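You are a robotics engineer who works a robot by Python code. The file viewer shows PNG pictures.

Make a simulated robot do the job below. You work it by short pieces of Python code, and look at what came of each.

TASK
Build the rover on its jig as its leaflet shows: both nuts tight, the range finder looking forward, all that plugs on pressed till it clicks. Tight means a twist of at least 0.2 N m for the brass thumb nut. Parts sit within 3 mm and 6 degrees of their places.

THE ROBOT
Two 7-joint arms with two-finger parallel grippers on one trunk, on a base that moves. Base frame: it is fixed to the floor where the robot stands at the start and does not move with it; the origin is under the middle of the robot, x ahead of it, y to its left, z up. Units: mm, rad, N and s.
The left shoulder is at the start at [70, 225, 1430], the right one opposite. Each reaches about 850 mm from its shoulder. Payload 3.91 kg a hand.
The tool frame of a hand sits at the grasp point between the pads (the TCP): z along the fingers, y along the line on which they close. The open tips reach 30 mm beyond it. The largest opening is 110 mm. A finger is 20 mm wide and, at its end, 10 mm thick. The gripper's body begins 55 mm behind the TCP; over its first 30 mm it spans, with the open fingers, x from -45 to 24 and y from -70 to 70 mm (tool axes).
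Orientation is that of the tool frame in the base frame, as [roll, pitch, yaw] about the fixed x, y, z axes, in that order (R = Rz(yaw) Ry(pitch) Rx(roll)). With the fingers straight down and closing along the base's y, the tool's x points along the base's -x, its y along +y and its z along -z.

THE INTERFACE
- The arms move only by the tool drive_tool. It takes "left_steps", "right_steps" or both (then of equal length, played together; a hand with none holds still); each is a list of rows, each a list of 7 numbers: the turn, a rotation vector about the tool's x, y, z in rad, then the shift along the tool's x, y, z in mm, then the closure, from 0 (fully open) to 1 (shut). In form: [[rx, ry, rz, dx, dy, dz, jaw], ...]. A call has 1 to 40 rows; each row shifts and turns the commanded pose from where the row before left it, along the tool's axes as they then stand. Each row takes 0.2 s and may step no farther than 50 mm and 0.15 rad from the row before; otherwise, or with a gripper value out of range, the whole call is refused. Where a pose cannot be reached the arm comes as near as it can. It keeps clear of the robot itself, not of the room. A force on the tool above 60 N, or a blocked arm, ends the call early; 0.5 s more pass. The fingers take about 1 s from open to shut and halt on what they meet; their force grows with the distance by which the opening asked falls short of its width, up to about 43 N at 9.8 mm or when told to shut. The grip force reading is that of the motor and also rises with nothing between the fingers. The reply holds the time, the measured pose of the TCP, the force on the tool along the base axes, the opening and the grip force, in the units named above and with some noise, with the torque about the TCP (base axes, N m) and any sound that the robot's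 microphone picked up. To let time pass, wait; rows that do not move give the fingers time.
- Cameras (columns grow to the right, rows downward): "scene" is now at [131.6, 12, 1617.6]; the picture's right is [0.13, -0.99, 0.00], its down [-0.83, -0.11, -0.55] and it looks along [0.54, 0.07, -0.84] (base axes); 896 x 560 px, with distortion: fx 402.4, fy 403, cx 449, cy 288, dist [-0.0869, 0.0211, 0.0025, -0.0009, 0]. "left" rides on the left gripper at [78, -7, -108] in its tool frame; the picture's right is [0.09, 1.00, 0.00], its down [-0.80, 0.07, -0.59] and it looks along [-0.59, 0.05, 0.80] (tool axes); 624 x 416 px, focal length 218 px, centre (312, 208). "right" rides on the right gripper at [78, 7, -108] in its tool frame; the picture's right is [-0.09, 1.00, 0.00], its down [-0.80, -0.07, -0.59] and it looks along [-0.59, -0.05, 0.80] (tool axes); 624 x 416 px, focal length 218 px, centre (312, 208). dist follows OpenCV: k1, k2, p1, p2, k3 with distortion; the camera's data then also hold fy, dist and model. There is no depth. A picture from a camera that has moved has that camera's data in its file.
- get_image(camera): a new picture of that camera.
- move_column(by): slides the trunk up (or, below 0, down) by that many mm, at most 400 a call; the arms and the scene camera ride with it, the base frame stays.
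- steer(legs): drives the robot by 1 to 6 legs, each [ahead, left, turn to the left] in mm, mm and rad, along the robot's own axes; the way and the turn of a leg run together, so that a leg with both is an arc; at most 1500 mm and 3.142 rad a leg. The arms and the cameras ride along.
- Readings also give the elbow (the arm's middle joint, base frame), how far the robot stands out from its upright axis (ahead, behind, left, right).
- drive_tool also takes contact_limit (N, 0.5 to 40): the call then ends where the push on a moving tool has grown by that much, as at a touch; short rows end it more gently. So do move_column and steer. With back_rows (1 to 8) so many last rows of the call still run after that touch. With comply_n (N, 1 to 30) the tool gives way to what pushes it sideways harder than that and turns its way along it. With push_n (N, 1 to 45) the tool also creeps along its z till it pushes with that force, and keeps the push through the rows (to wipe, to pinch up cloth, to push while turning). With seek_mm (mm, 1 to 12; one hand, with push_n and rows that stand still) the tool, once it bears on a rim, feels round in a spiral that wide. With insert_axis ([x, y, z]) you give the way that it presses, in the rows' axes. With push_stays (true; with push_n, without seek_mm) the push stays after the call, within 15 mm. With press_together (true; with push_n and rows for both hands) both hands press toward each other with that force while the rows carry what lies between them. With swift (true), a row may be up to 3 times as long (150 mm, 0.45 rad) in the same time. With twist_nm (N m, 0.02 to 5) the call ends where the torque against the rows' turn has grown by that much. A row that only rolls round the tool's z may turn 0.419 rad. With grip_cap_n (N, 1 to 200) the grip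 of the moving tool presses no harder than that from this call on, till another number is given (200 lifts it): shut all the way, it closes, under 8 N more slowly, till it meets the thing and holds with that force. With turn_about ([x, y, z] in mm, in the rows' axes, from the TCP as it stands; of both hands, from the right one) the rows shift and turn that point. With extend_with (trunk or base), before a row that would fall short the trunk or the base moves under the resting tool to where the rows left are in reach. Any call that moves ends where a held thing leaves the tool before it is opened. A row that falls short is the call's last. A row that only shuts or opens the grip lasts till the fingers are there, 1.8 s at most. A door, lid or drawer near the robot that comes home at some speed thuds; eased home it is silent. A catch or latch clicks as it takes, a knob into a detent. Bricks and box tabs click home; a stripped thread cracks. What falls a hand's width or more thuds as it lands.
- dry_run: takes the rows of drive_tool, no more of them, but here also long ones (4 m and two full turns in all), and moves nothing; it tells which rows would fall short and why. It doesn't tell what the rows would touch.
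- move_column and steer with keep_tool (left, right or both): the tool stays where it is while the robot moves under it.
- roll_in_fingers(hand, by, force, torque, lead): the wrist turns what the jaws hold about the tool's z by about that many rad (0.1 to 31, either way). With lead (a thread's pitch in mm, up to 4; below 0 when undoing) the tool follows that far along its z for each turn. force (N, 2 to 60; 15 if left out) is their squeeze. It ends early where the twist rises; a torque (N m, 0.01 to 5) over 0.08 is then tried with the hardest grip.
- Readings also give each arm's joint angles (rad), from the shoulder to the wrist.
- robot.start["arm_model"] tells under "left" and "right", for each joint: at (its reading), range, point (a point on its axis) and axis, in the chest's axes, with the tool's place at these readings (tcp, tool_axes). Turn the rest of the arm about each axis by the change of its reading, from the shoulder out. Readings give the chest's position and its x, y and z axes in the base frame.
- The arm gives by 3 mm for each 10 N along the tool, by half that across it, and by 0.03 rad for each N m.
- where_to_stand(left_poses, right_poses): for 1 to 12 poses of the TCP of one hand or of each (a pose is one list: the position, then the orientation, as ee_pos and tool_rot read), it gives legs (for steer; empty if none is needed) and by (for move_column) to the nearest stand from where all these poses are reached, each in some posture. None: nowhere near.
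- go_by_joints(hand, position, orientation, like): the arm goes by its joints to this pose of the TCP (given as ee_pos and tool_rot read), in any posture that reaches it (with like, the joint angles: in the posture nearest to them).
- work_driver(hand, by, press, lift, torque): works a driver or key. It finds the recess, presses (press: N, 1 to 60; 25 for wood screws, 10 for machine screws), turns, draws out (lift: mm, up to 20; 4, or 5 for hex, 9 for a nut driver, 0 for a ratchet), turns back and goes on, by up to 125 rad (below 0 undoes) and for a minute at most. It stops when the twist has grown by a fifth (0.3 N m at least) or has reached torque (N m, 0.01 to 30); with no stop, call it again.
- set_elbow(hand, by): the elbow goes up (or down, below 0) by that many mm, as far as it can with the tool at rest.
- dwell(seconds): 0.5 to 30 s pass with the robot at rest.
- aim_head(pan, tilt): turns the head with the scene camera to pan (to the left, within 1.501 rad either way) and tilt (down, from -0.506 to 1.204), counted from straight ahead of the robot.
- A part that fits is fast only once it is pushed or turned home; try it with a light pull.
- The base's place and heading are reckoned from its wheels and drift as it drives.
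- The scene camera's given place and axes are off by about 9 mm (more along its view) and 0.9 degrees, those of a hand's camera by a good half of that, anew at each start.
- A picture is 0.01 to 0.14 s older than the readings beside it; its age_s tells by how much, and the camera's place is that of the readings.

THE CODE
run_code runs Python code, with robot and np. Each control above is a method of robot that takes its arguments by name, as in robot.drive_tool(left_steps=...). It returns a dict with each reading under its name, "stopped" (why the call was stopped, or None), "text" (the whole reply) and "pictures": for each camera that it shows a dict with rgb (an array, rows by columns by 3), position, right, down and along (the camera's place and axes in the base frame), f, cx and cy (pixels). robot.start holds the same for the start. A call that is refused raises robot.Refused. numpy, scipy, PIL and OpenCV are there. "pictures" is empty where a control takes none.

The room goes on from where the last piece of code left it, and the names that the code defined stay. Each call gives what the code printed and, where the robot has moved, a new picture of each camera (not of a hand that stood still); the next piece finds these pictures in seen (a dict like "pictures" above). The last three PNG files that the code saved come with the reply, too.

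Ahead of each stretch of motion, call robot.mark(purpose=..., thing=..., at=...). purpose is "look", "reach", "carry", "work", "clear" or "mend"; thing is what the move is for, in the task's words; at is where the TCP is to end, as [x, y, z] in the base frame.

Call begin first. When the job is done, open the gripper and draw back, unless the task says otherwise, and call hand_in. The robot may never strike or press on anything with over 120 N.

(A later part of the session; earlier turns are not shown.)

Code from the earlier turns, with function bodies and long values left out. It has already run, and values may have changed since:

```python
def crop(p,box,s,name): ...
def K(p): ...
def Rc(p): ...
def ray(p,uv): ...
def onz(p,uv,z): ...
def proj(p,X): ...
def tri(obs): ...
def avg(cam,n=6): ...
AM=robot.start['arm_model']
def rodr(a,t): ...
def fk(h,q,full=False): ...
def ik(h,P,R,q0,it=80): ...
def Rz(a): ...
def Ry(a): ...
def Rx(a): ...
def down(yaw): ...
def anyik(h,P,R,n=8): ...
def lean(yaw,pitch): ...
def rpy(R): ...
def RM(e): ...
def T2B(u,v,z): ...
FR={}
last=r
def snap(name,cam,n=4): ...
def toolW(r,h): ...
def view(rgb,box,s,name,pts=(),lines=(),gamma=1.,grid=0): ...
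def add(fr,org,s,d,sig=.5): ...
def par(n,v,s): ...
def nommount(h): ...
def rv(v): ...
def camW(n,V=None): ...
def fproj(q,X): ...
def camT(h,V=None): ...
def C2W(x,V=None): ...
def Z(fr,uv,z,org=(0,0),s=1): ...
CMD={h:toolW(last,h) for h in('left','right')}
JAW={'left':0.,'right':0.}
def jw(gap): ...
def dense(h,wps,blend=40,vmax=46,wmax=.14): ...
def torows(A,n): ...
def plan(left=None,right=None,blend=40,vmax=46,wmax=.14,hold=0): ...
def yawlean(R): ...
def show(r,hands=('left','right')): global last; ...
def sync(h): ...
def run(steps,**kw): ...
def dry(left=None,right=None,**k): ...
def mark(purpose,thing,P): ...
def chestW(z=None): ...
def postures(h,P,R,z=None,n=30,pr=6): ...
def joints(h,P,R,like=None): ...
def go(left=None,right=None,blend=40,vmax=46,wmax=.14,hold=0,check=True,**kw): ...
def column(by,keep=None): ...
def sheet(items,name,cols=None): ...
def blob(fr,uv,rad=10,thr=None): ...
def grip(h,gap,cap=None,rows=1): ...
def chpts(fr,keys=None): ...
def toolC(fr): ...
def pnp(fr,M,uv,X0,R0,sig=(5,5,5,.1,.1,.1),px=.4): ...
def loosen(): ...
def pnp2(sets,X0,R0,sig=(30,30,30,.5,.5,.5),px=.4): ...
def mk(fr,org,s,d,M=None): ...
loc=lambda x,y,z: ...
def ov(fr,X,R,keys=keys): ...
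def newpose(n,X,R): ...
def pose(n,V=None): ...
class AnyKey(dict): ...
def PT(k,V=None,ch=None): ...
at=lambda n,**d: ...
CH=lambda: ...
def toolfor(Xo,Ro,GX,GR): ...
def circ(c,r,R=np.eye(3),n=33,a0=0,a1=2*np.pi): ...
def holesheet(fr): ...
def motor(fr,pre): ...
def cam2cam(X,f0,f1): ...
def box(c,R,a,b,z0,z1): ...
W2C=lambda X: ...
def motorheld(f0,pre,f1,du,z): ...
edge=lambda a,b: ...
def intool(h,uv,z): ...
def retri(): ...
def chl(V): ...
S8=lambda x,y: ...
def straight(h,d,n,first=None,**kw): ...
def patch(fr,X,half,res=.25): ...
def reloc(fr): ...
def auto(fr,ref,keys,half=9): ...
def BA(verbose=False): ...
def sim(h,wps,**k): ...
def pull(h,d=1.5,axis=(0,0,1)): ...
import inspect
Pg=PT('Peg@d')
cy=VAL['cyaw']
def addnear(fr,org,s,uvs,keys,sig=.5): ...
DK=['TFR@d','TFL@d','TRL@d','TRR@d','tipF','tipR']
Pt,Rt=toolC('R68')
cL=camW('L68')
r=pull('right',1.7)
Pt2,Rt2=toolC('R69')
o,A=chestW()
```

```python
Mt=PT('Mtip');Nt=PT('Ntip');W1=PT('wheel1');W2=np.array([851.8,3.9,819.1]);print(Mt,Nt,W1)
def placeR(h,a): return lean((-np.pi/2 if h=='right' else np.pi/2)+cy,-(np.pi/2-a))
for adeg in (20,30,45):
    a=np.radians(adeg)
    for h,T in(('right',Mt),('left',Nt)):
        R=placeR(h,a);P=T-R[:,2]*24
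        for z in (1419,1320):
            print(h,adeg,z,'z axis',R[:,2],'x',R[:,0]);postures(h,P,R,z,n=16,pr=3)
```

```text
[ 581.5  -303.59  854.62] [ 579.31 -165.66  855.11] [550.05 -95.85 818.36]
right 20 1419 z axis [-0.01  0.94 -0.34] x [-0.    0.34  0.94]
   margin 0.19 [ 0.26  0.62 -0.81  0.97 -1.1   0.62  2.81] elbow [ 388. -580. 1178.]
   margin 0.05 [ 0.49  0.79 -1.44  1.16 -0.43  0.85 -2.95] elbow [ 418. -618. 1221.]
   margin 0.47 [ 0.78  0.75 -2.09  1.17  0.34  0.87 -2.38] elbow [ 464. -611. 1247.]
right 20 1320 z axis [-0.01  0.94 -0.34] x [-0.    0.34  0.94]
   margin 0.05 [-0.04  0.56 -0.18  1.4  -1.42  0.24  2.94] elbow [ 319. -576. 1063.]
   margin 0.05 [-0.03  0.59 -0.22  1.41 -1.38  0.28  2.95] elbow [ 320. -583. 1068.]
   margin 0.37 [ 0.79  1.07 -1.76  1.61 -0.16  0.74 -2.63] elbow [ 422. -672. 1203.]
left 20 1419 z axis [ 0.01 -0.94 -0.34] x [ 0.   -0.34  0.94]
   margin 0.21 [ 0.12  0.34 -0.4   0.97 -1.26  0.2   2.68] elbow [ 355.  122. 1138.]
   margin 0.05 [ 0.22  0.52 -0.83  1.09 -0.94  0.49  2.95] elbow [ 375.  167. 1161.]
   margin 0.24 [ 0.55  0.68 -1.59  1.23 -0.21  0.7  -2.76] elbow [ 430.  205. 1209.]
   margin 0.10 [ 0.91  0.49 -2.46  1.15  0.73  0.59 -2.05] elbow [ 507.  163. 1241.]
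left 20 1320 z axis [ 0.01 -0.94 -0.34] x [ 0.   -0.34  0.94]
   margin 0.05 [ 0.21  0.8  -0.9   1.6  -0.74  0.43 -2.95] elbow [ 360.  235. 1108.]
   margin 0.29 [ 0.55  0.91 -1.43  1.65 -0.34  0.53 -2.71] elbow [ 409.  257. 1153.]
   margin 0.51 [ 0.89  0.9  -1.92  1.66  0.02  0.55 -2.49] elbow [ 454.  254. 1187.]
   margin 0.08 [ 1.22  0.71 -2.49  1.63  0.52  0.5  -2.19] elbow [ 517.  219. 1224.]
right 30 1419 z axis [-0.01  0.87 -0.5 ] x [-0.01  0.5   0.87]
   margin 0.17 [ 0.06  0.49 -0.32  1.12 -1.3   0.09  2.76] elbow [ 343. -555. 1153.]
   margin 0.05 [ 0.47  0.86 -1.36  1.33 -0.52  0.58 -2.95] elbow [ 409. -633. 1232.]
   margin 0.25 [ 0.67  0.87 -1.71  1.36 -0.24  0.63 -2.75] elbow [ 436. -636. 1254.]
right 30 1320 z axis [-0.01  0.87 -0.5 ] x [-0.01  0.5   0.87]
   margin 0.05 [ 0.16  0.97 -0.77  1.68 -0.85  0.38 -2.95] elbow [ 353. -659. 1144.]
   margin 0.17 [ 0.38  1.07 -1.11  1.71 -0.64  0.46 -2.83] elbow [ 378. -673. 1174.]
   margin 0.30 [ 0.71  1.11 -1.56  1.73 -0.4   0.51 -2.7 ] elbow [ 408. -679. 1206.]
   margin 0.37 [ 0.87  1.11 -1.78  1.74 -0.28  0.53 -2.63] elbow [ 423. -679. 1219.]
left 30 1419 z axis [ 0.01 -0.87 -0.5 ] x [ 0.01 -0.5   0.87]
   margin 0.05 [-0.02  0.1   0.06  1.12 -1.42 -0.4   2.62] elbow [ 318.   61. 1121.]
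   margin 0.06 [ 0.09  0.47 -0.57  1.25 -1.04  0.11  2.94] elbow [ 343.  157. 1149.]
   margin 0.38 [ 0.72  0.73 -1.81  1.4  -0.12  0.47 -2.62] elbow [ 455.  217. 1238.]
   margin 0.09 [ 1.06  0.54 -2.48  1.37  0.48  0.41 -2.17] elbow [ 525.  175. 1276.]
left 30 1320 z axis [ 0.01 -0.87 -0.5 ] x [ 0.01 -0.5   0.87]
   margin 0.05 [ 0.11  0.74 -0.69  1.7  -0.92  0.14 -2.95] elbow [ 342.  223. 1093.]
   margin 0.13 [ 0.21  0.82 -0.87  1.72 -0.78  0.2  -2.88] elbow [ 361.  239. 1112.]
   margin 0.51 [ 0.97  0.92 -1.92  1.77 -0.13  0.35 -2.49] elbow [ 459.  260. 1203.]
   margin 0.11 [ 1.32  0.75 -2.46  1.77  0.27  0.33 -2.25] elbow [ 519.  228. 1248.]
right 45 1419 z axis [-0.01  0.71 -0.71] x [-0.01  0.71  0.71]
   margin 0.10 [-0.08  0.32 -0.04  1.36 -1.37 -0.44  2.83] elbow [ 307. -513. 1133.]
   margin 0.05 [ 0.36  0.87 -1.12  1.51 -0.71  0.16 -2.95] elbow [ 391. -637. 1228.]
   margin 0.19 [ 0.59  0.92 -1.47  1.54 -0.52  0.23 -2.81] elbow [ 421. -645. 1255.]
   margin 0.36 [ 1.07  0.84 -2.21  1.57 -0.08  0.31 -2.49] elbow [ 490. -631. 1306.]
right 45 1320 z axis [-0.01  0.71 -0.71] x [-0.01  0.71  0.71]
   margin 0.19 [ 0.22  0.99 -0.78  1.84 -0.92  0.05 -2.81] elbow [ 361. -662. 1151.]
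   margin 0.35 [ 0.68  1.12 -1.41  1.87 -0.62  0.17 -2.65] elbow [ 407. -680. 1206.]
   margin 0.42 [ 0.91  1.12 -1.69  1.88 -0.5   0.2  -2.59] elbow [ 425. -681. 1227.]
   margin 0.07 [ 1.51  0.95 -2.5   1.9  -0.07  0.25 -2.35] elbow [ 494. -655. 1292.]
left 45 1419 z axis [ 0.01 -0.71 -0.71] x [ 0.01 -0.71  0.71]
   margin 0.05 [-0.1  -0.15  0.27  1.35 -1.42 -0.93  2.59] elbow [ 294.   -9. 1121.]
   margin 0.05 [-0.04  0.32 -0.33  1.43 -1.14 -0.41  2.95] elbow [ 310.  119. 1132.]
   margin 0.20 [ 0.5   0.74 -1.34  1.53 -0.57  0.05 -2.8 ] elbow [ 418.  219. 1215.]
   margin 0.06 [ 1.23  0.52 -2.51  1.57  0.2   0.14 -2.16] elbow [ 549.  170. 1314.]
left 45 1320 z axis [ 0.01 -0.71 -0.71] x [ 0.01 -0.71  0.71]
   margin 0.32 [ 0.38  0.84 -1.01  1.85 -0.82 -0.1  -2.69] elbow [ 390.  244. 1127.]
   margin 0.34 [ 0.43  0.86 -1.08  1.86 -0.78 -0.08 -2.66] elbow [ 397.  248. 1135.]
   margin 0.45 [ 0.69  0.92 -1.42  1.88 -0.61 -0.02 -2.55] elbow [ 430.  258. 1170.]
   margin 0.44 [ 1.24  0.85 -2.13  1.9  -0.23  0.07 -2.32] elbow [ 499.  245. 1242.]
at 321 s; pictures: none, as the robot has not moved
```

```python
aw=np.radians(42)
def placeR(h,a): return lean((np.pi/2 if h=='right' else -np.pi/2)+cy,(np.pi/2-a))
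for h,T in(('right',Mt),('left',Nt)):
    R=placeR(h,aw);P=T-R[:,2]*24
    print(h,'z axis',R[:,2],'x',R[:,0]);postures(h,P,R,1419,n=16,pr=3)
for yaw in (150,180,195):
    R=lean(np.radians(yaw),-aw);P=W1-[0,0,9]-R[:,2]*20
    for z in(1419,):
        print('right pick',yaw,z,R[:,2]);postures('right',P,R,z,n=24,pr=3)
for yaw in (180,200):
    R=lean(np.radians(yaw),-aw);P=W2-[0,0,9]-R[:,2]*20
    for z in(1419,1370,1320):
        print('left pick',yaw,z,R[:,2]);postures('left',P,R,z,n=16,pr=3)
```

```text
right z axis [-0.01  0.74 -0.67] x [ 0.01 -0.67 -0.74]
   margin 0.19 [-0.04  0.44 -0.21  1.34 -1.28 -0.23 -0.27] elbow [ 317. -545. 1146.]
   margin 0.76 [ 0.35  0.87 -1.11  1.48 -0.71  0.23  0.16] elbow [ 389. -636. 1226.]
   margin 0.51 [ 0.96  0.87 -2.06  1.53 -0.13  0.37  0.58] elbow [ 473. -637. 1293.]
   margin 0.05 [ 1.21  0.72 -2.52  1.53  0.23  0.36  0.84] elbow [ 521. -607. 1321.]
left z axis [ 0.01 -0.74 -0.67] x [-0.01  0.67 -0.74]
   margin 0.29 [-0.05  0.29 -0.28  1.38 -1.18 -0.37 -0.24] elbow [ 309.  112. 1130.]
   margin 0.93 [ 0.5   0.74 -1.37  1.51 -0.53  0.12  0.33] elbow [ 419.  220. 1216.]
   margin 0.97 [ 0.65  0.76 -1.6   1.52 -0.4   0.17  0.44] elbow [ 443.  223. 1235.]
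   margin 0.08 [ 1.19  0.54 -2.48  1.54  0.24  0.2   0.95] elbow [ 541.  176. 1306.]
right pick 150 1419 [ 0.58 -0.33 -0.74]
   margin 0.13 [ 0.37 -0.27 -1.92  0.8   0.61 -1.46 -1.38] elbow [ 402. -321. 1151.]
   margin 0.16 [ 0.46 -0.24 -1.9   0.9   0.02 -1.51 -0.84] elbow [ 429. -330. 1159.]
   margin 0.05 [ 0.53 -0.35 -1.9   0.76 -0.71 -1.43 -0.16] elbow [ 441. -298. 1179.]
right pick 180 1419 [ 0.67 -0.   -0.74]
   margin 0.34 [ 0.18 -0.06 -1.71  1.03  1.01 -0.92 -2.31] elbow [ 357. -382. 1125.]
   margin 0.34 [ 0.63 -0.06 -2.16  1.2   0.19 -1.31 -1.16] elbow [ 474. -383. 1171.]
   margin 0.26 [ 0.73 -0.14 -2.21  1.19 -0.32 -1.3  -0.62] elbow [ 495. -360. 1191.]
   margin 0.05 [ 0.82 -0.35 -2.38  1.09 -0.85 -1.14  0.03] elbow [ 500. -302. 1220.]
right pick 195 1419 [ 0.65  0.17 -0.74]
   margin 0.32 [-0.01  0.06 -1.39  1.22  0.83 -0.61 -2.68] elbow [ 309. -418. 1118.]
   margin 0.05 [-0.43 -0.23 -0.71  1.27  0.57 -0.2   2.95] elbow [ 200. -339. 1150.]
   margin 0.21 [ 0.82 -0.08 -2.36  1.32 -0.02 -1.18 -0.94] elbow [ 516. -381. 1206.]
   margin 0.05 [ 0.95 -0.29 -2.52  1.28 -0.52 -1.1  -0.28] elbow [ 529. -322. 1240.]
left pick 180 1419 [ 0.67 -0.   -0.74]
   margin 0.05 [ 0.23 -0.13  0.12  0.92  0.05 -0.41  2.95] elbow [ 392.   -5. 1134.]
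   margin 0.05 [ 0.23 -0.13  0.12  0.92  0.05 -0.41  2.95] elbow [ 392.   -5. 1134.]
   margin 0.75 [ 0.42  0.35 -0.89  0.92  0.03 -0.45 -2.22] elbow [ 432.  120. 1162.]
   margin 0.24 [ 1.07  0.33 -2.32  0.92 -0.03 -0.45 -0.86] elbow [ 550.  115. 1269.]
left pick 180 1370 [ 0.67 -0.   -0.74]
   margin 0.05 [ 0.15 -0.14  0.08  1.16  0.08 -0.57  2.95] elbow [ 369.   -9. 1079.]
   margin 0.76 [ 0.37  0.44 -0.81  1.16 -0.02 -0.6  -2.24] elbow [ 416.  146. 1116.]
   margin 0.85 [ 0.89  0.58 -1.72  1.16 -0.09 -0.56 -1.41] elbow [ 504.  180. 1203.]
   margin 0.05 [ 1.3   0.34 -2.51  1.16 -0.1  -0.51 -0.66] elbow [ 576.  122. 1279.]
left pick 180 1320 [ 0.67 -0.   -0.74]
   margin 0.06 [ 0.11 -0.14  0.05  1.36  0.11 -0.72  2.94] elbow [ 356.  -11. 1027.]
   margin 1.08 [ 0.74  0.68 -1.36  1.35 -0.17 -0.67 -1.63] elbow [ 470.  206. 1141.]
   margin 0.44 [ 1.25  0.59 -2.13  1.35 -0.19 -0.59 -1.01] elbow [ 544.  186. 1228.]
   margin 0.07 [ 1.45  0.42 -2.5   1.35 -0.17 -0.55 -0.66] elbow [ 578.  144. 1270.]
left pick 200 1419 [ 0.63  0.23 -0.74]
   margin 0.05 [ 0.33 -0.29  0.22  0.8   0.41 -0.27  2.95] elbow [ 416.  -50. 1152.]
   margin 0.63 [ 0.46  0.23 -0.96  0.83  0.25 -0.67 -2.05] elbow [ 445.   83. 1159.]
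   margin 0.73 [ 0.68  0.33 -1.43  0.84  0.02 -0.73 -1.46] elbow [ 487.  110. 1194.]
   margin 0.06 [ 1.12  0.09 -2.51  0.8  -0.41 -0.51 -0.19] elbow [ 567.   48. 1274.]
left pick 200 1370 [ 0.63  0.23 -0.74]
   margin 0.30 [ 0.25  0.07 -0.46  1.06  0.44 -0.68 -2.7 ] elbow [ 397.   43. 1085.]
   margin 0.86 [ 0.68  0.46 -1.35  1.1  -0.04 -0.87 -1.49] elbow [ 481.  147. 1157.]
   margin 0.44 [ 1.14  0.34 -2.12  1.07 -0.42 -0.71 -0.55] elbow [ 561.  117. 1240.]
   margin 0.09 [ 1.29  0.18 -2.48  1.06 -0.48 -0.58 -0.16] elbow [ 585.   74. 1271.]
left pick 200 1320 [ 0.63  0.23 -0.74]
   margin 0.05 [ 0.18 -0.24 -0.04  1.25  0.57 -0.62  2.95] elbow [ 376.  -42. 1037.]
   margin 0.94 [ 0.62  0.53 -1.19  1.3  -0.07 -0.98 -1.6 ] elbow [ 465.  169. 1108.]
   margin 0.96 [ 0.92  0.56 -1.58  1.28 -0.34 -0.92 -1.08] elbow [ 513.  174. 1159.]
   margin 0.15 [ 1.41  0.27 -2.41  1.25 -0.57 -0.63 -0.16] elbow [ 590.   99. 1259.]
at 321 s; pictures: none, as the robot has not moved
```

```python
P0=CMD['right'][0]
for yaw,adeg in ((195,42),(185,42),(195,38),(170,38)):
    a=np.radians(adeg);R=lean(np.radians(yaw),-a);P=W1-[0,0,9]-R[:,2]*20
    print(yaw,adeg)
    dry(right=[(P0+[0,0,50],None,52),(P+[0,-10,130],lean(np.radians(yaw-15),-a*.6),80),(P+[0,0,50],R,80),(P,R,80)],blend=30)
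dry(left=[(W2-[0,0,9]-lean(np.pi,-aw)[:,2]*20,lean(np.pi,-aw),None)])
print(robot.start.keys())
```

```text
195 42
{'right_steps': 18} every row is in reach
185 42
{'right_steps': 17} right hand would fall short: row 14 (row 14: the arm would meet the robot's body; short by 7.0 mm and 0.035 rad; another posture of the arm reaches the last pose; with extend_with the robot looks for a place from which the rows are in reach)
195 38
{'right_steps': 18} every row is in reach
170 38
{'right_steps': 15} right hand would fall short: row 11, 12, 13, 14, 15 (row 11: the arm would meet the robot's body; short by 15.0 mm and 0.122 rad; another posture of the arm reaches the last pose; with extend_with the robot looks for a place from which the rows are in reach)
{'left_steps': 7} every row is in reach
dict_keys(['stopped', 'text', 't', 'left_ee_pos', 'left_tool_rot', 'left_wrist_force', 'left_ft_torque', 'left_finger_gap', 'left_grasp_force', 'left_joint angles', 'left_elbow', 'right_ee_pos', 'right_tool_rot', 'right_wrist_force', 'right_ft_torque', 'right_finger_gap', 'right_grasp_force', 'right_joint angles', 'right_elbow', 'trunk travel left (down, up)', 'robot x, y, heading', 'stands out', 'chest position', 'chest axes', 'head pan, tilt', 'pictures', 'arm_model'])
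at 321 s; pictures: scene
```

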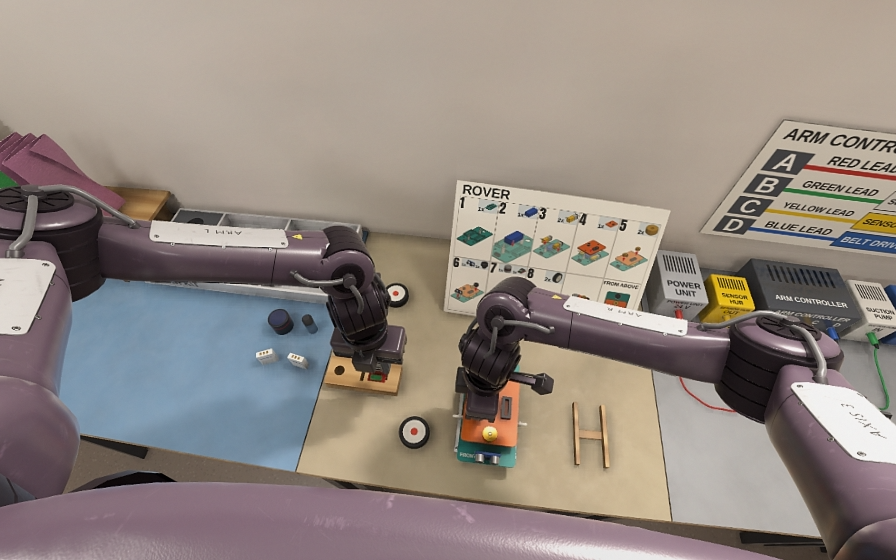

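```python
def bpts(x,y,z,st=6):
    g=[np.linspace(a,b,max(2,int((b-a)/st)+1)) for a,b in(x,y,z)]
    G=np.array(np.meshgrid(*g)).reshape(3,-1).T
    on=np.zeros(len(G),bool)
    for i,(a,b) in enumerate((x,y,z)): on|=np.isclose(G[:,i],a)|np.isclose(G[:,i],b)
    return G[on]
def handboxes(h,gap):
    g=gap/2;cyy=7 if h=='right' else -7
    return {'tip+':((-10,10),(g,g+10),(10,30)),'tip-':((-10,10),(-g-10,-g),(10,30)),'f+':((-12,12),(g,g+22),(-55,10)),'f-':((-12,12),(-g-22,-g),(-55,10)),
            'body':((-45,24),(-70,70),(-85,-55)),'back':((-48,42),(-62,62),(-135,-85)),'wrist':((-45,45),(-45,45),(-230,-135)),'cam':((40,108),(cyy-18,cyy+18),(-140,-95))}
def obstacles():
    Rc_=Rz(cy);c=C2W([0,0,0]);I=np.eye(3);o=np.zeros(3)
    return {'chassis':(c,Rc_,((-93,93),(-53,53),(-3,0))),'deck':(c,Rc_,((-64,64),(-47,47),(0,42))),'rf':(c,Rc_,((-95,-68),(-24,24),(0,40))),'caster':(c,Rc_,((66,94),(-14,14),(0,15))),
      'lidar':(c,Rc_,((-20,20),(4,44),(28,60))),'board':(c,Rc_,((-25,25),(-43,-11),(28,56))),'shaftL':(c,Rc_,((-24,-16),(50,70),(8,16))),'shaftR':(c,Rc_,((-24,-16),(-70,-50),(8,16))),'jig':(c,Rc_,((-59,59),(-43,43),(-43,-3))),
      'rack':(o,I,((620,675),(-45,105),(800,825))),'H':(o,I,((535,650),(-470,-405),(800,815))),'table':(o,I,((449,1200),(-900,600),(700,800)))}
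def bdist(X,c,R,b):
    Y=(X-c)@R;lo,hi=np.array(b,float).T;d=np.maximum(lo-Y,Y-hi);return (np.linalg.norm(np.maximum(d,0),axis=1)+np.minimum(d.max(1),0)).min()
def clear(steps,held={},top=8,skip=()):
    S={h:(CMD[h][0],CMD[h][1],110*(1-JAW[h]) if JAW[h]<1 else last[h+'_finger_gap']) for h in('left','right')};best={}
    n=len(next(iter(steps.values())))
    for i in range(n):
        for sub in range(2):
            for k,rows in steps.items():
                h=k[:-6];P,R,g=S[h];row=rows[i]
                if sub==0: S[h+'0']=(P,R)
                P0_,R0_=S[h+'0'];f=(sub+1)/2
                S[h]=(P0_+R0_@np.array(row[3:6])*f,R0_@rv(np.array(row[:3])*f),110*(1-row[6]) if row[6]<1 else g)
            for k in steps:
                h=k[:-6];P,R,g=S[h];oh='left' if h=='right' else 'right';O=obstacles()
                O.update({oh+':'+nm:(S[oh][0],S[oh][1],b) for nm,b in handboxes(oh,S[oh][2]).items()})
                parts={nm:bpts(*b) for nm,b in handboxes(h,g).items()}
                if h in held: parts['held']=held[h]
                for nm,X in parts.items():
                    Xw=X@R.T+P
                    for on,ob in O.items():
                        if on in skip: continue
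                        d=bdist(Xw,*ob);key=(h,nm,on)
                        if key not in best or d<best[key][0]: best[key]=(d,i+1)
    for k,v in sorted(best.items(),key=lambda t:t[1][0])[:top]: print('  ',k,round(v[0],1),'row',v[1],'of',n)
aw=np.radians(38);nW=np.array([-np.sin(aw),0,np.cos(aw)]);tW=np.array([np.cos(aw),0,np.sin(aw)])
cW=22.5*nW+11.5*tW   # wheel centre in the tool
RW1=lean(np.radians(195),-aw);GW1=W1-[0,0,9.3]-RW1@cW;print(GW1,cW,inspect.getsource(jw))
JAW_=JAW['right'];JAW['right']=jw(49)
wp=[(P0+[0,0,45],None,49),([545,-165,955],lean(np.radians(165),-aw*.75),78),(GW1+[0,0,75],RW1,78),(GW1+[0,0,32],RW1,78)]
s=plan(right=wp,blend=22);clear(s,top=16,skip=('board',));dry(right=wp,blend=22);JAW['right']=JAW_
```

```text
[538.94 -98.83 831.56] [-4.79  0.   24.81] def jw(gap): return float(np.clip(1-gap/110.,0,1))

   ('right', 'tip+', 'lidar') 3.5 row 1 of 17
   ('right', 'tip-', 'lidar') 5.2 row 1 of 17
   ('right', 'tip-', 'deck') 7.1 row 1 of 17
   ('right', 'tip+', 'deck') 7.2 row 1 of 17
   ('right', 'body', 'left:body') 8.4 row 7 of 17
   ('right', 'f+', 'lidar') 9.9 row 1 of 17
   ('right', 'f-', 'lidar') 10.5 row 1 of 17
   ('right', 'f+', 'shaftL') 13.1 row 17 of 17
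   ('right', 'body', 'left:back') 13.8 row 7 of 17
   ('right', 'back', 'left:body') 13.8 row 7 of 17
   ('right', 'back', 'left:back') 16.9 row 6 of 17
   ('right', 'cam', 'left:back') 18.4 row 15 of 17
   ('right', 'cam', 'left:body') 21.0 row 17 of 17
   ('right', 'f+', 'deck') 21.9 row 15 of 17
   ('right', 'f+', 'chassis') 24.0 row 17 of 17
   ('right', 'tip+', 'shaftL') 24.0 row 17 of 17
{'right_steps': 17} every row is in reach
at 321 s; pictures: scene
```

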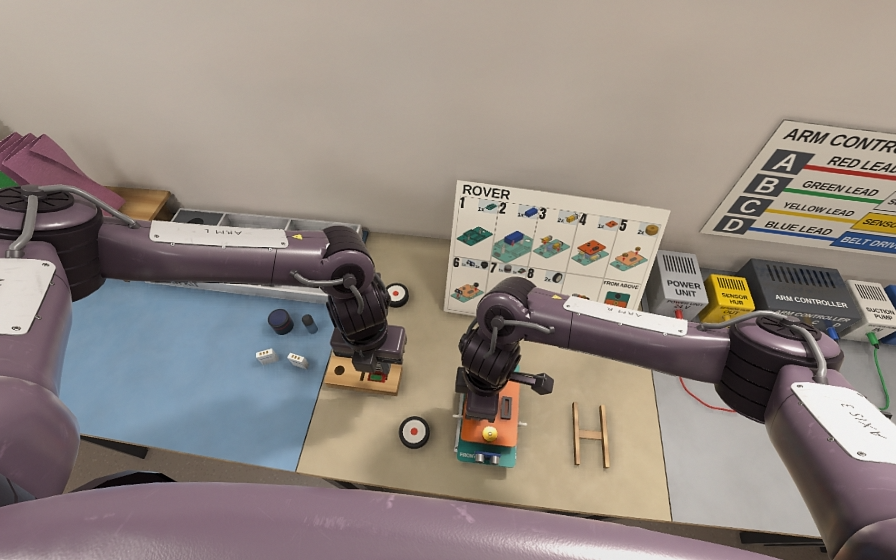

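```python
JAW_=JAW['right'];JAW['right']=jw(49)
for yaw in (195,190):
    RW1=lean(np.radians(yaw),-aw);GW1=W1-[0,0,9.3]-RW1@cW
    wp=[(P0+[0,0,45],None,49),([530,-205,958],lean(np.radians(165),-aw*.75),76),(GW1+[-8,0,70],RW1,76),(GW1+[0,0,28],RW1,76)]
    s=plan(right=wp+[(GW1,RW1,76)],blend=22);clear(s,top=16,skip=('board','lidar'));dry(right=wp+[(GW1,RW1,76)],blend=22)
JAW['right']=JAW_
```

```text
('right', 'tip+', 'table') 1.8 row 18 of 18
   ('right', 'tip-', 'table') 1.8 row 18 of 18
   ('right', 'tip-', 'deck') 6.9 row 1 of 18
   ('right', 'tip+', 'deck') 7.0 row 1 of 18
   ('right', 'f+', 'shaftL') 13.5 row 17 of 18
   ('right', 'body', 'chassis') 14.1 row 18 of 18
   ('right', 'f+', 'deck') 15.0 row 15 of 18
   ('right', 'body', 'deck') 15.5 row 18 of 18
   ('right', 'f+', 'table') 16.3 row 18 of 18
   ('right', 'f-', 'table') 16.3 row 18 of 18
   ('right', 'f+', 'chassis') 18.9 row 18 of 18
   ('right', 'tip+', 'rf') 21.3 row 14 of 18
   ('right', 'cam', 'left:body') 21.9 row 17 of 18
   ('right', 'tip+', 'shaftL') 25.2 row 17 of 18
   ('right', 'cam', 'left:back') 26.4 row 16 of 18
   ('right', 'f-', 'deck') 26.9 row 1 of 18
{'right_steps': 18} every row is in reach
   ('right', 'tip+', 'table') 1.8 row 17 of 17
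   ('right', 'tip-', 'table') 1.8 row 17 of 17
   ('right', 'tip-', 'deck') 7.1 row 1 of 17
   ('right', 'tip+', 'deck') 7.2 row 1 of 17
   ('right', 'f+', 'shaftL') 15.4 row 16 of 17
   ('right', 'f+', 'deck') 16.1 row 15 of 17
   ('right', 'f+', 'table') 16.3 row 17 of 17
   ('right', 'f-', 'table') 16.3 row 17 of 17
   ('right', 'body', 'deck') 18.5 row 17 of 17
   ('right', 'body', 'chassis') 19.5 row 17 of 17
   ('right', 'tip+', 'rf') 20.6 row 13 of 17
   ('right', 'f+', 'chassis') 21.1 row 17 of 17
   ('right', 'cam', 'left:body') 21.9 row 16 of 17
   ('right', 'tip+', 'shaftL') 23.7 row 16 of 17
   ('right', 'cam', 'left:back') 26.1 row 15 of 17
   ('right', 'f-', 'deck') 27.1 row 1 of 17
{'right_steps': 17} right hand would fall short: row 15 (row 15: the arm would meet the robot's body; short by 11.0 mm and 0.035 rad; another posture of the arm reaches the last pose; with extend_with the robot looks for a place from which the rows are in reach)
at 321 s; pictures: scene
```

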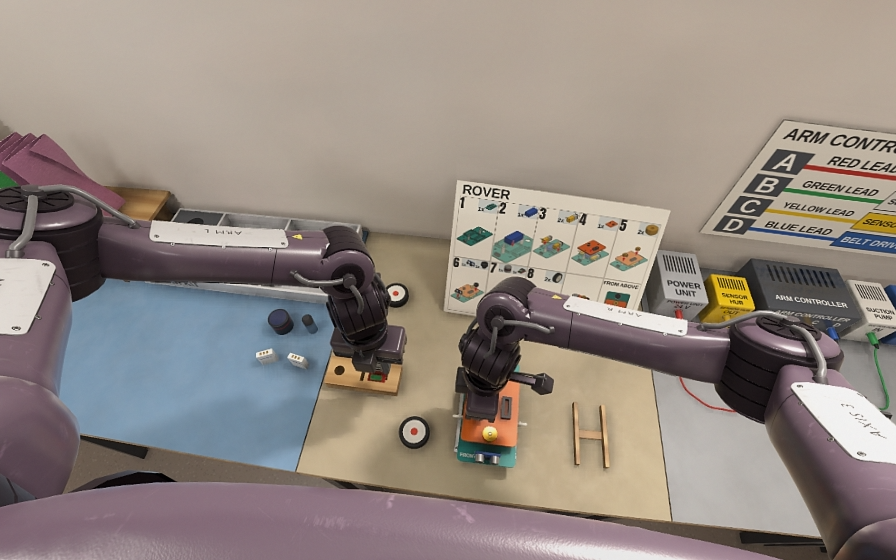

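```python
JAW_=JAW['right'];JAW['right']=jw(49)
aw=np.radians(35);nW=np.array([-np.sin(aw),0,np.cos(aw)]);tW=np.array([np.cos(aw),0,np.sin(aw)])
cW=23.*nW+10.5*tW;print(cW)
RW1=lean(np.radians(195),-aw);GW1=W1-[0,0,9.3]-RW1@cW
for du in (0,-10,-20):
    D=np.array([du,0,0])
    wp=[(P0+[0,0,45],None,49),(np.array([530,-205,958])+D,lean(np.radians(165),-aw*.75),76),(GW1+D+[-4,0,70],RW1,76),(GW1+D+[0,0,28],RW1,76)]
    if du==0: s=plan(right=wp+[(GW1,RW1,76)],blend=22);clear(s,top=16,skip=('board','lidar'))
    dry(right=wp+[(GW1+D,RW1,76)],blend=22)
JAW['right']=JAW_
```

```text
[-4.59  0.   24.86]
   ('right', 'tip+', 'table') 1.7 row 18 of 18
   ('right', 'tip-', 'table') 1.7 row 18 of 18
   ('right', 'tip-', 'deck') 6.8 row 1 of 18
   ('right', 'tip+', 'deck') 6.9 row 1 of 18
   ('right', 'f+', 'shaftL') 13.2 row 17 of 18
   ('right', 'cam', 'left:body') 14.4 row 17 of 18
   ('right', 'cam', 'left:back') 14.9 row 16 of 18
   ('right', 'body', 'deck') 15.4 row 18 of 18
   ('right', 'body', 'chassis') 15.6 row 18 of 18
   ('right', 'f+', 'deck') 15.6 row 15 of 18
   ('right', 'f+', 'table') 17.0 row 18 of 18
   ('right', 'f-', 'table') 17.0 row 18 of 18
   ('right', 'f+', 'chassis') 19.8 row 18 of 18
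   ('right', 'tip+', 'rf') 21.3 row 14 of 18
   ('right', 'tip+', 'shaftL') 24.8 row 17 of 18
   ('right', 'f-', 'deck') 26.8 row 1 of 18
{'right_steps': 18} every row is in reach
{'right_steps': 18} every row is in reach
{'right_steps': 18} every row is in reach
at 321 s; pictures: scene
```

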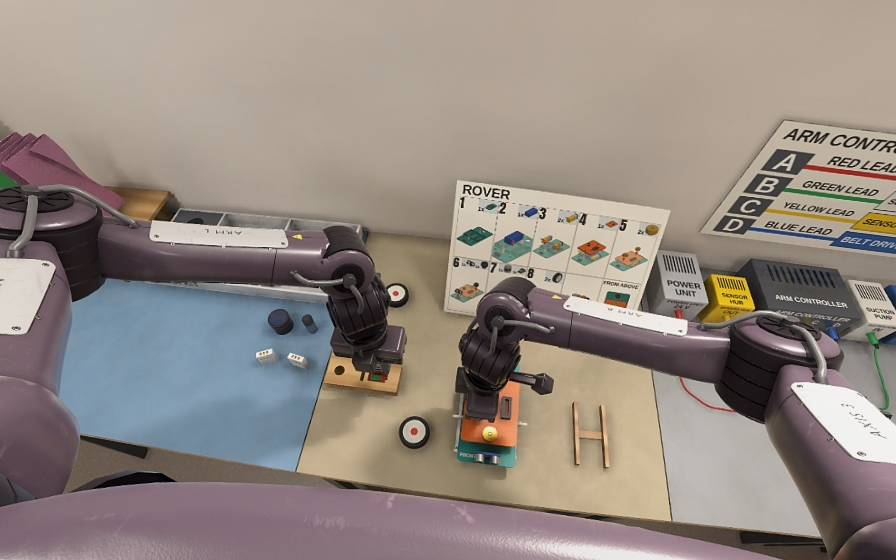

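```python
mark('clear','scanner',P0+[0,0,45])
r=grip('right',49)
mark('reach','wheel',GW1)
wp=[(P0+[0,0,45],None,49),(np.array([524,-205,958]),lean(np.radians(165),-aw*.75),76),(GW1+[-14,0,70],RW1,76),(GW1+[-4,0,26],RW1,76)]
clear(plan(right=wp,blend=22),top=8,skip=('board',))
r=go(right=wp,blend=22,hold=1)
snap('R70','right');snap('L70','left');snap('S70','scene')
cR=camW('R70')
view(FR['R70'][1]['rgb'],(220,90,420,260),6,'a.png',pts=fproj(cR,[W1]),lines=[fproj(cR,circ(W1,30.5)),fproj(cR,circ(W1-[0,0,18],30.5))])
```

```text
t 322.3 stopped: None chest z 1419.2 {'left_mean force': [0.17, -0.19, 0.03], 'right_mean force': [-1.06, -1.27, -1.92], "right joints allow a turn about the tool's z of": [2.094, -4.712], 'stops so far': 1}
  right P [ 602.56 -209.49  909.5 ] ypr [89.84 -0.11  0.38] dCmd [ 1.79  2.01 -1.1 ] F [-0.27  0.73 -0.4 ] T [-0.02  0.03 -0.02] gap 49.0 grip 0.0 q [ 0.97  0.3  -1.65  1.5  -1.25 -0.55  1.15]
   ('right', 'tip+', 'lidar') 3.5 row 1 of 17
   ('right', 'tip-', 'lidar') 5.2 row 1 of 17
   ('right', 'tip-', 'deck') 7.1 row 1 of 17
   ('right', 'tip+', 'deck') 7.2 row 1 of 17
   ('right', 'f+', 'lidar') 9.8 row 1 of 17
   ('right', 'f-', 'lidar') 10.5 row 1 of 17
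   ('right', 'f+', 'shaftL') 15.1 row 17 of 17
   ('right', 'cam', 'left:body') 16.6 row 17 of 17
t 326.1 stopped: None chest z 1419.9 {"right joints allow a turn about the tool's z of": [6.109, 0.0], 'stops so far': 1}
  right P [535.38 -96.46 858.9 ] ypr [-165.02  -35.24   -0.03] dCmd [-0.53  2.12  0.84] F [-1.05 -0.26 -0.6 ] T [-0.01  0.03 -0.02] gap 75.1 grip 0.1 q [ 1.07 -0.28 -2.41  1.42 -0.77 -1.   -0.09]
at 326 s; pictures: scene, right, a.png
```

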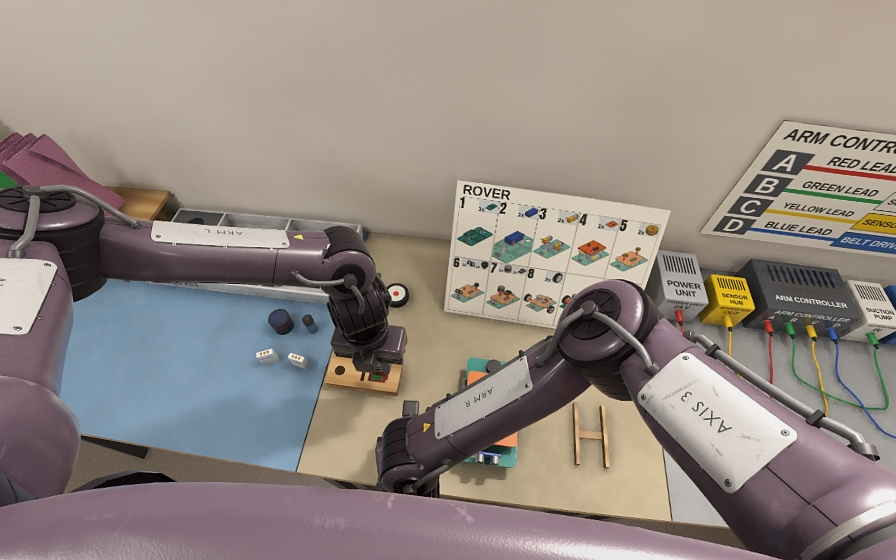

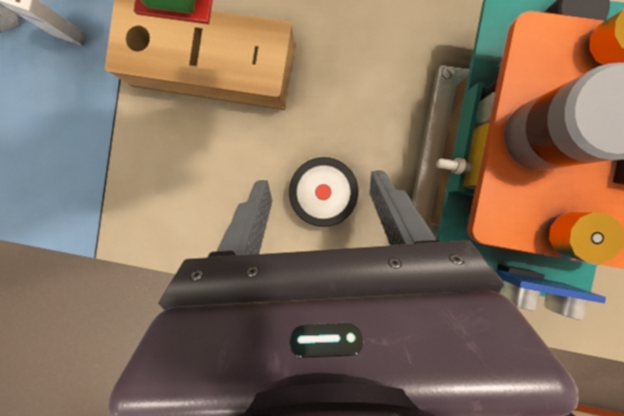

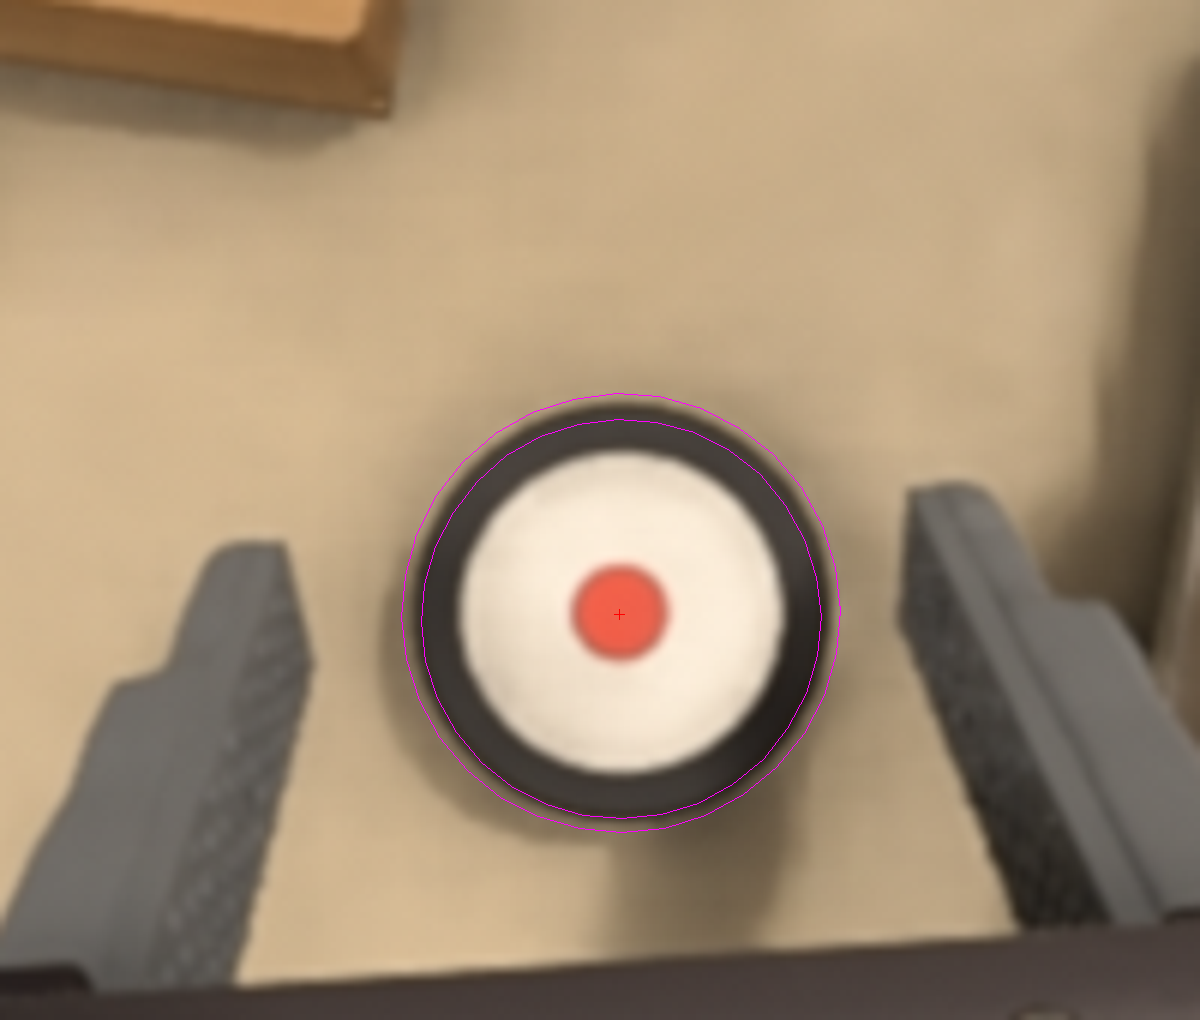

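```python
cT=camT('right')
def ony(c,uv,y):
    d=Rc(c).T@np.array([(uv[0]-c['cx'])/c['f'],(uv[1]-c['cy'])/c['f'],1]);return c['position']+d*(y-c['position'][1])/d[1]
for uv,y in(((908,490),37.55),((898,625),37.55),((1015,925),37.55),((1115,925),37.55),((287,543),-37.55),((315,665),-37.55),((235,985),-37.55)):
    print(ony(cT,np.array([220,90])+np.array(uv)/6,y))
items=[]
for fr in('L63','L66'):
    c=camW(fr);p=fproj(c,[W1])[0].round().astype(int)
    items.append((fr,(p[0]-36,p[1]-36,p[0]+36,p[1]+28),11,dict(pts=[fproj(c,[W1])[0]],lines=[fproj(c,circ([W1[0],W1[1],z],29.5)) for z in(800,816)],gamma=.6)))
sheet(items,'a.png')
view(FR['R63'][1]['rgb'],(20,45,130,100),12,'b.png',gamma=.7)
```

```text
[10.96 37.55 26.62]
[-8.16 37.55 26.7 ]
[ -8.22  37.55 -25.65]
[ 11.05  37.55 -44.26]
[ 10.24 -37.55  27.9 ]
[ -7.4  -37.55  27.  ]
[ -7.92 -37.55 -27.04]
at 326 s; pictures: a.png, b.png
```

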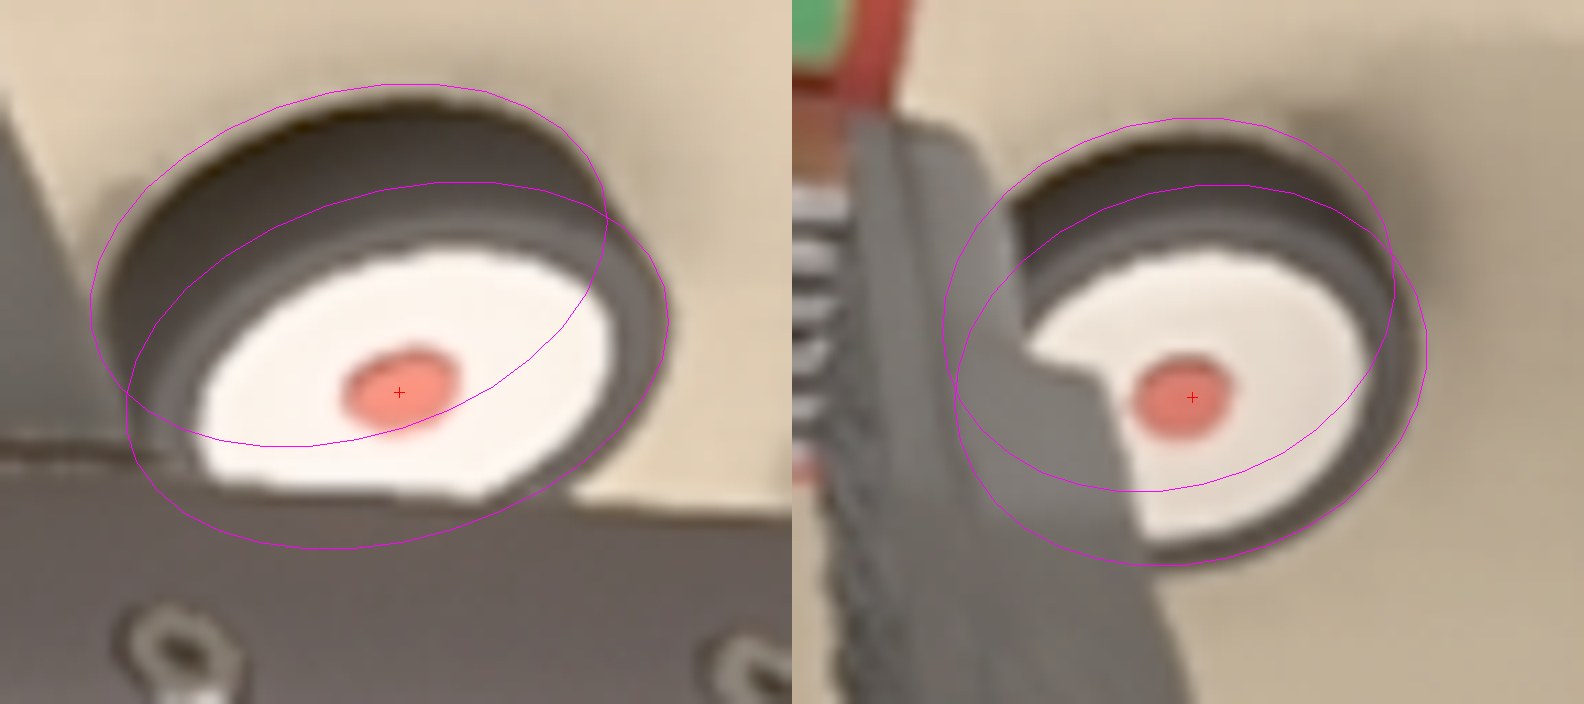

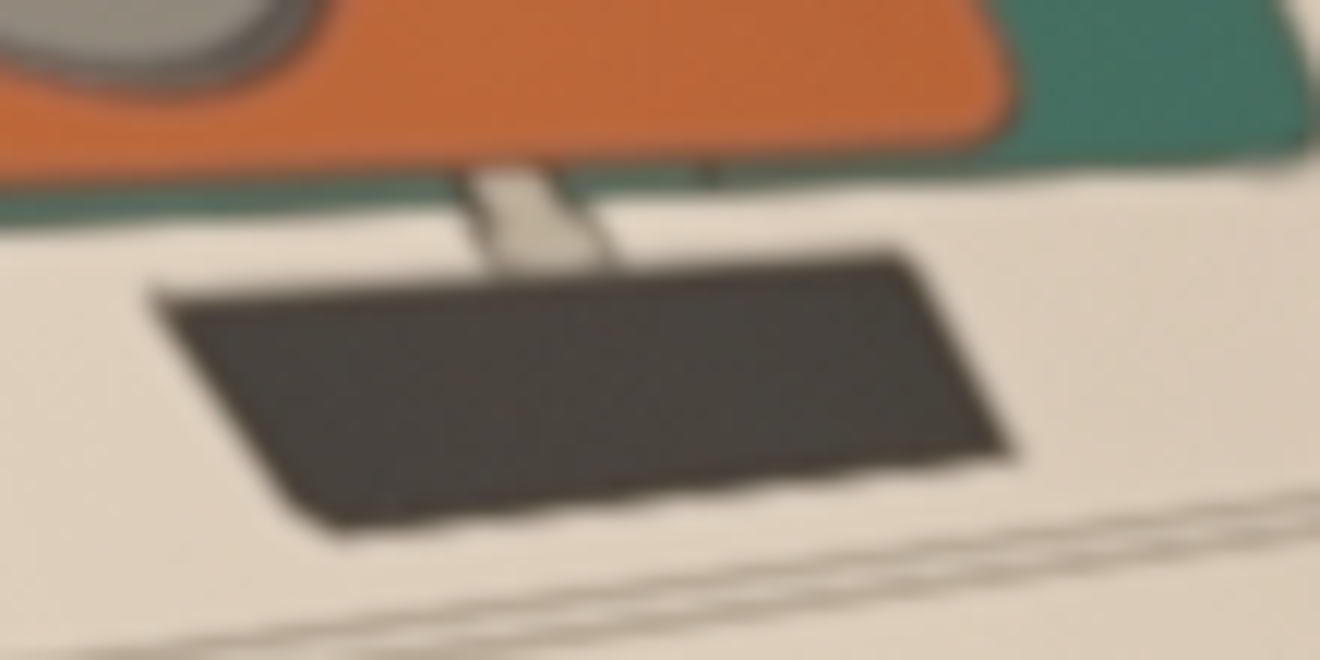

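```python
w=Z('R70',(620.5,612),818.4,(220,90),6);print(w,toolC('R70')[0])
CMD['right']=toolC('R70');GW1=w-[0,0,9.3]-RW1@cW;print(GW1)
r=go(right=[(GW1+[0,0,14],RW1,72),(GW1,RW1,70)],blend=6,vmax=7,contact_limit=3)
snap('R71','right');snap('L71','left')
cR=camW('R71');Pt,Rt=toolC('R71');print(Pt)
sheet([('R71',(240,110,400,260),5,dict(pts=fproj(cT,[cW-9.3*nW]),lines=[fproj(cR,circ(w,29))])),('L71',(320,150,420,250),7.5)],'a.png')
```

```text
[550.35 -96.   818.4 ] [536.27 -97.12 858.77]
[540.21 -98.72 832.1 ]
t 328.2 stopped: None chest z 1419.2 {"right joints allow a turn about the tool's z of": [5.76, -0.175], 'stops so far': 1}
  right P [539.5  -98.58 832.8 ] ypr [-164.96  -34.78    0.09] dCmd [-0.7   0.14  0.7 ] F [ 0.53 -0.3  -0.2 ] T [-0.01 -0.01 -0.03] gap 68.9 grip 0.0 q [ 0.99 -0.23 -2.4   1.34 -0.6  -1.01 -0.3 ]
[539.28 -98.85 833.08]
at 328 s; pictures: scene, right, a.png
```

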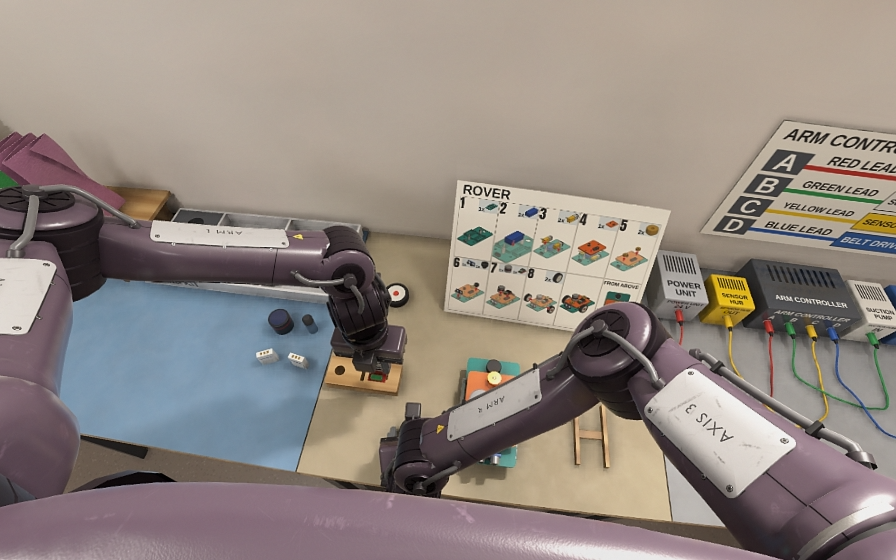

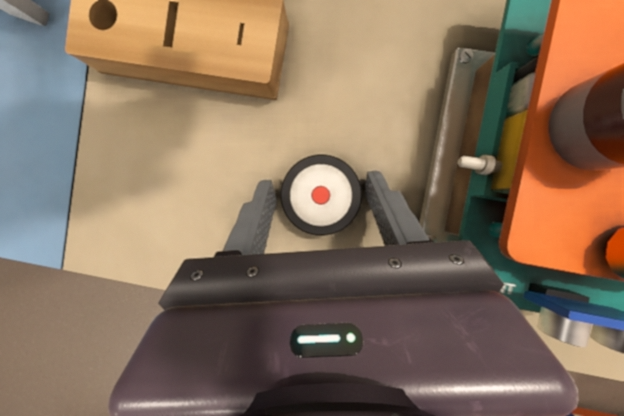

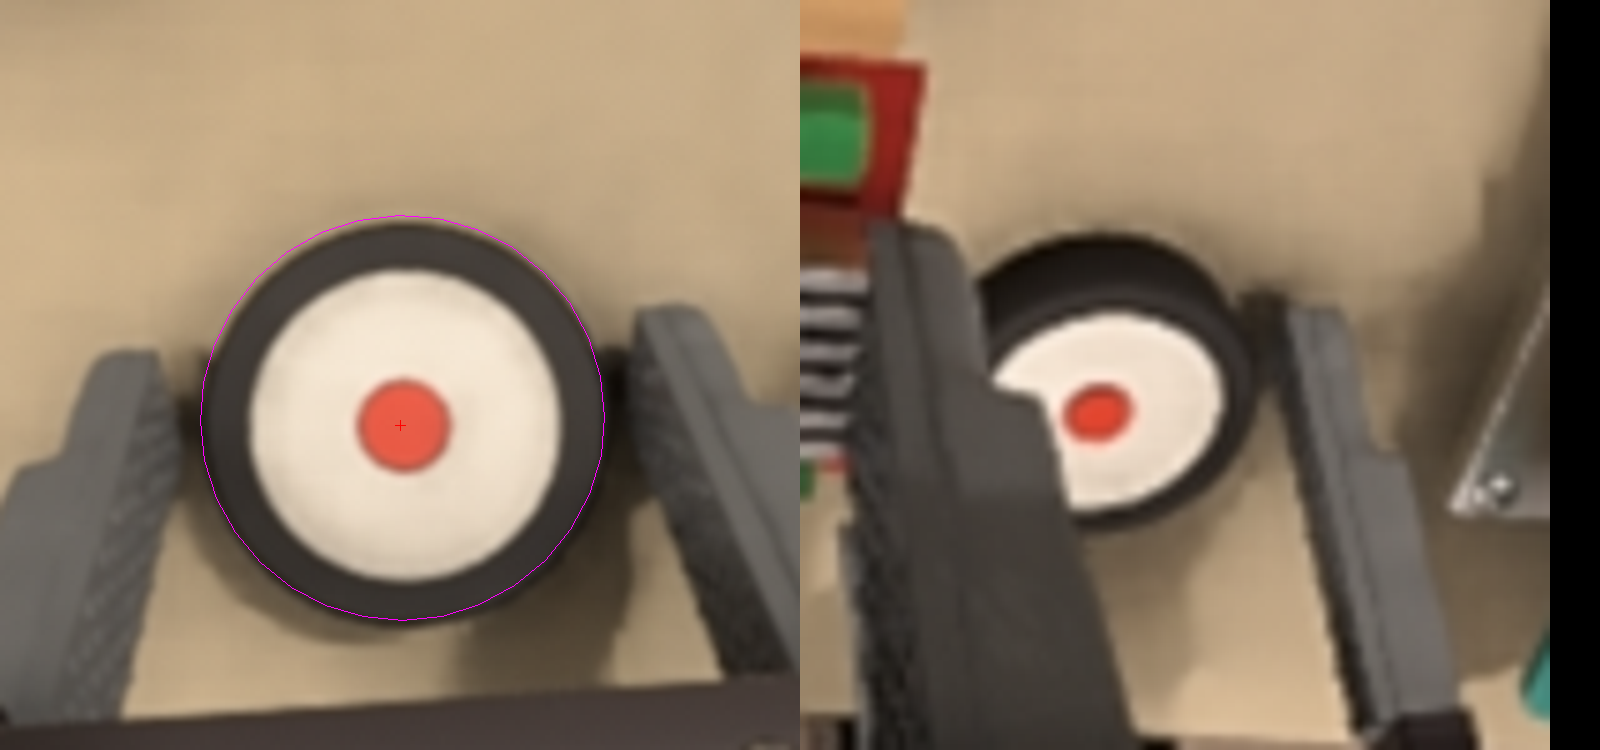

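```python
r=run({'right_steps':[[0,0,0]+(nW*1.0).tolist()+[jw(62)],[0.]*6+[1.]]},grip_cap_n=200)
snap('R72','right');snap('L72','left')
sheet([('R72',(240,110,400,260),5,dict(pts=fproj(cT,[cW-9.3*nW]))),('L72',(320,150,420,250),7.5)],'a.png')
```

```text
t 329.3 stopped: None chest z 1419.7 {"right joints allow a turn about the tool's z of": [5.585, -0.349], 'stops so far': 1}
  right P [539.85 -98.49 831.8 ] ypr [-164.85  -34.61    0.21] dCmd [-0.35  0.23  0.7 ] F [0.2  1.73 2.3 ] T [-0.03 -0.06 -0.03] gap 57.7 grip 43.4 q [ 0.98 -0.21 -2.39  1.34 -0.59 -1.02 -0.34]
at 329 s; pictures: scene, right, a.png
```

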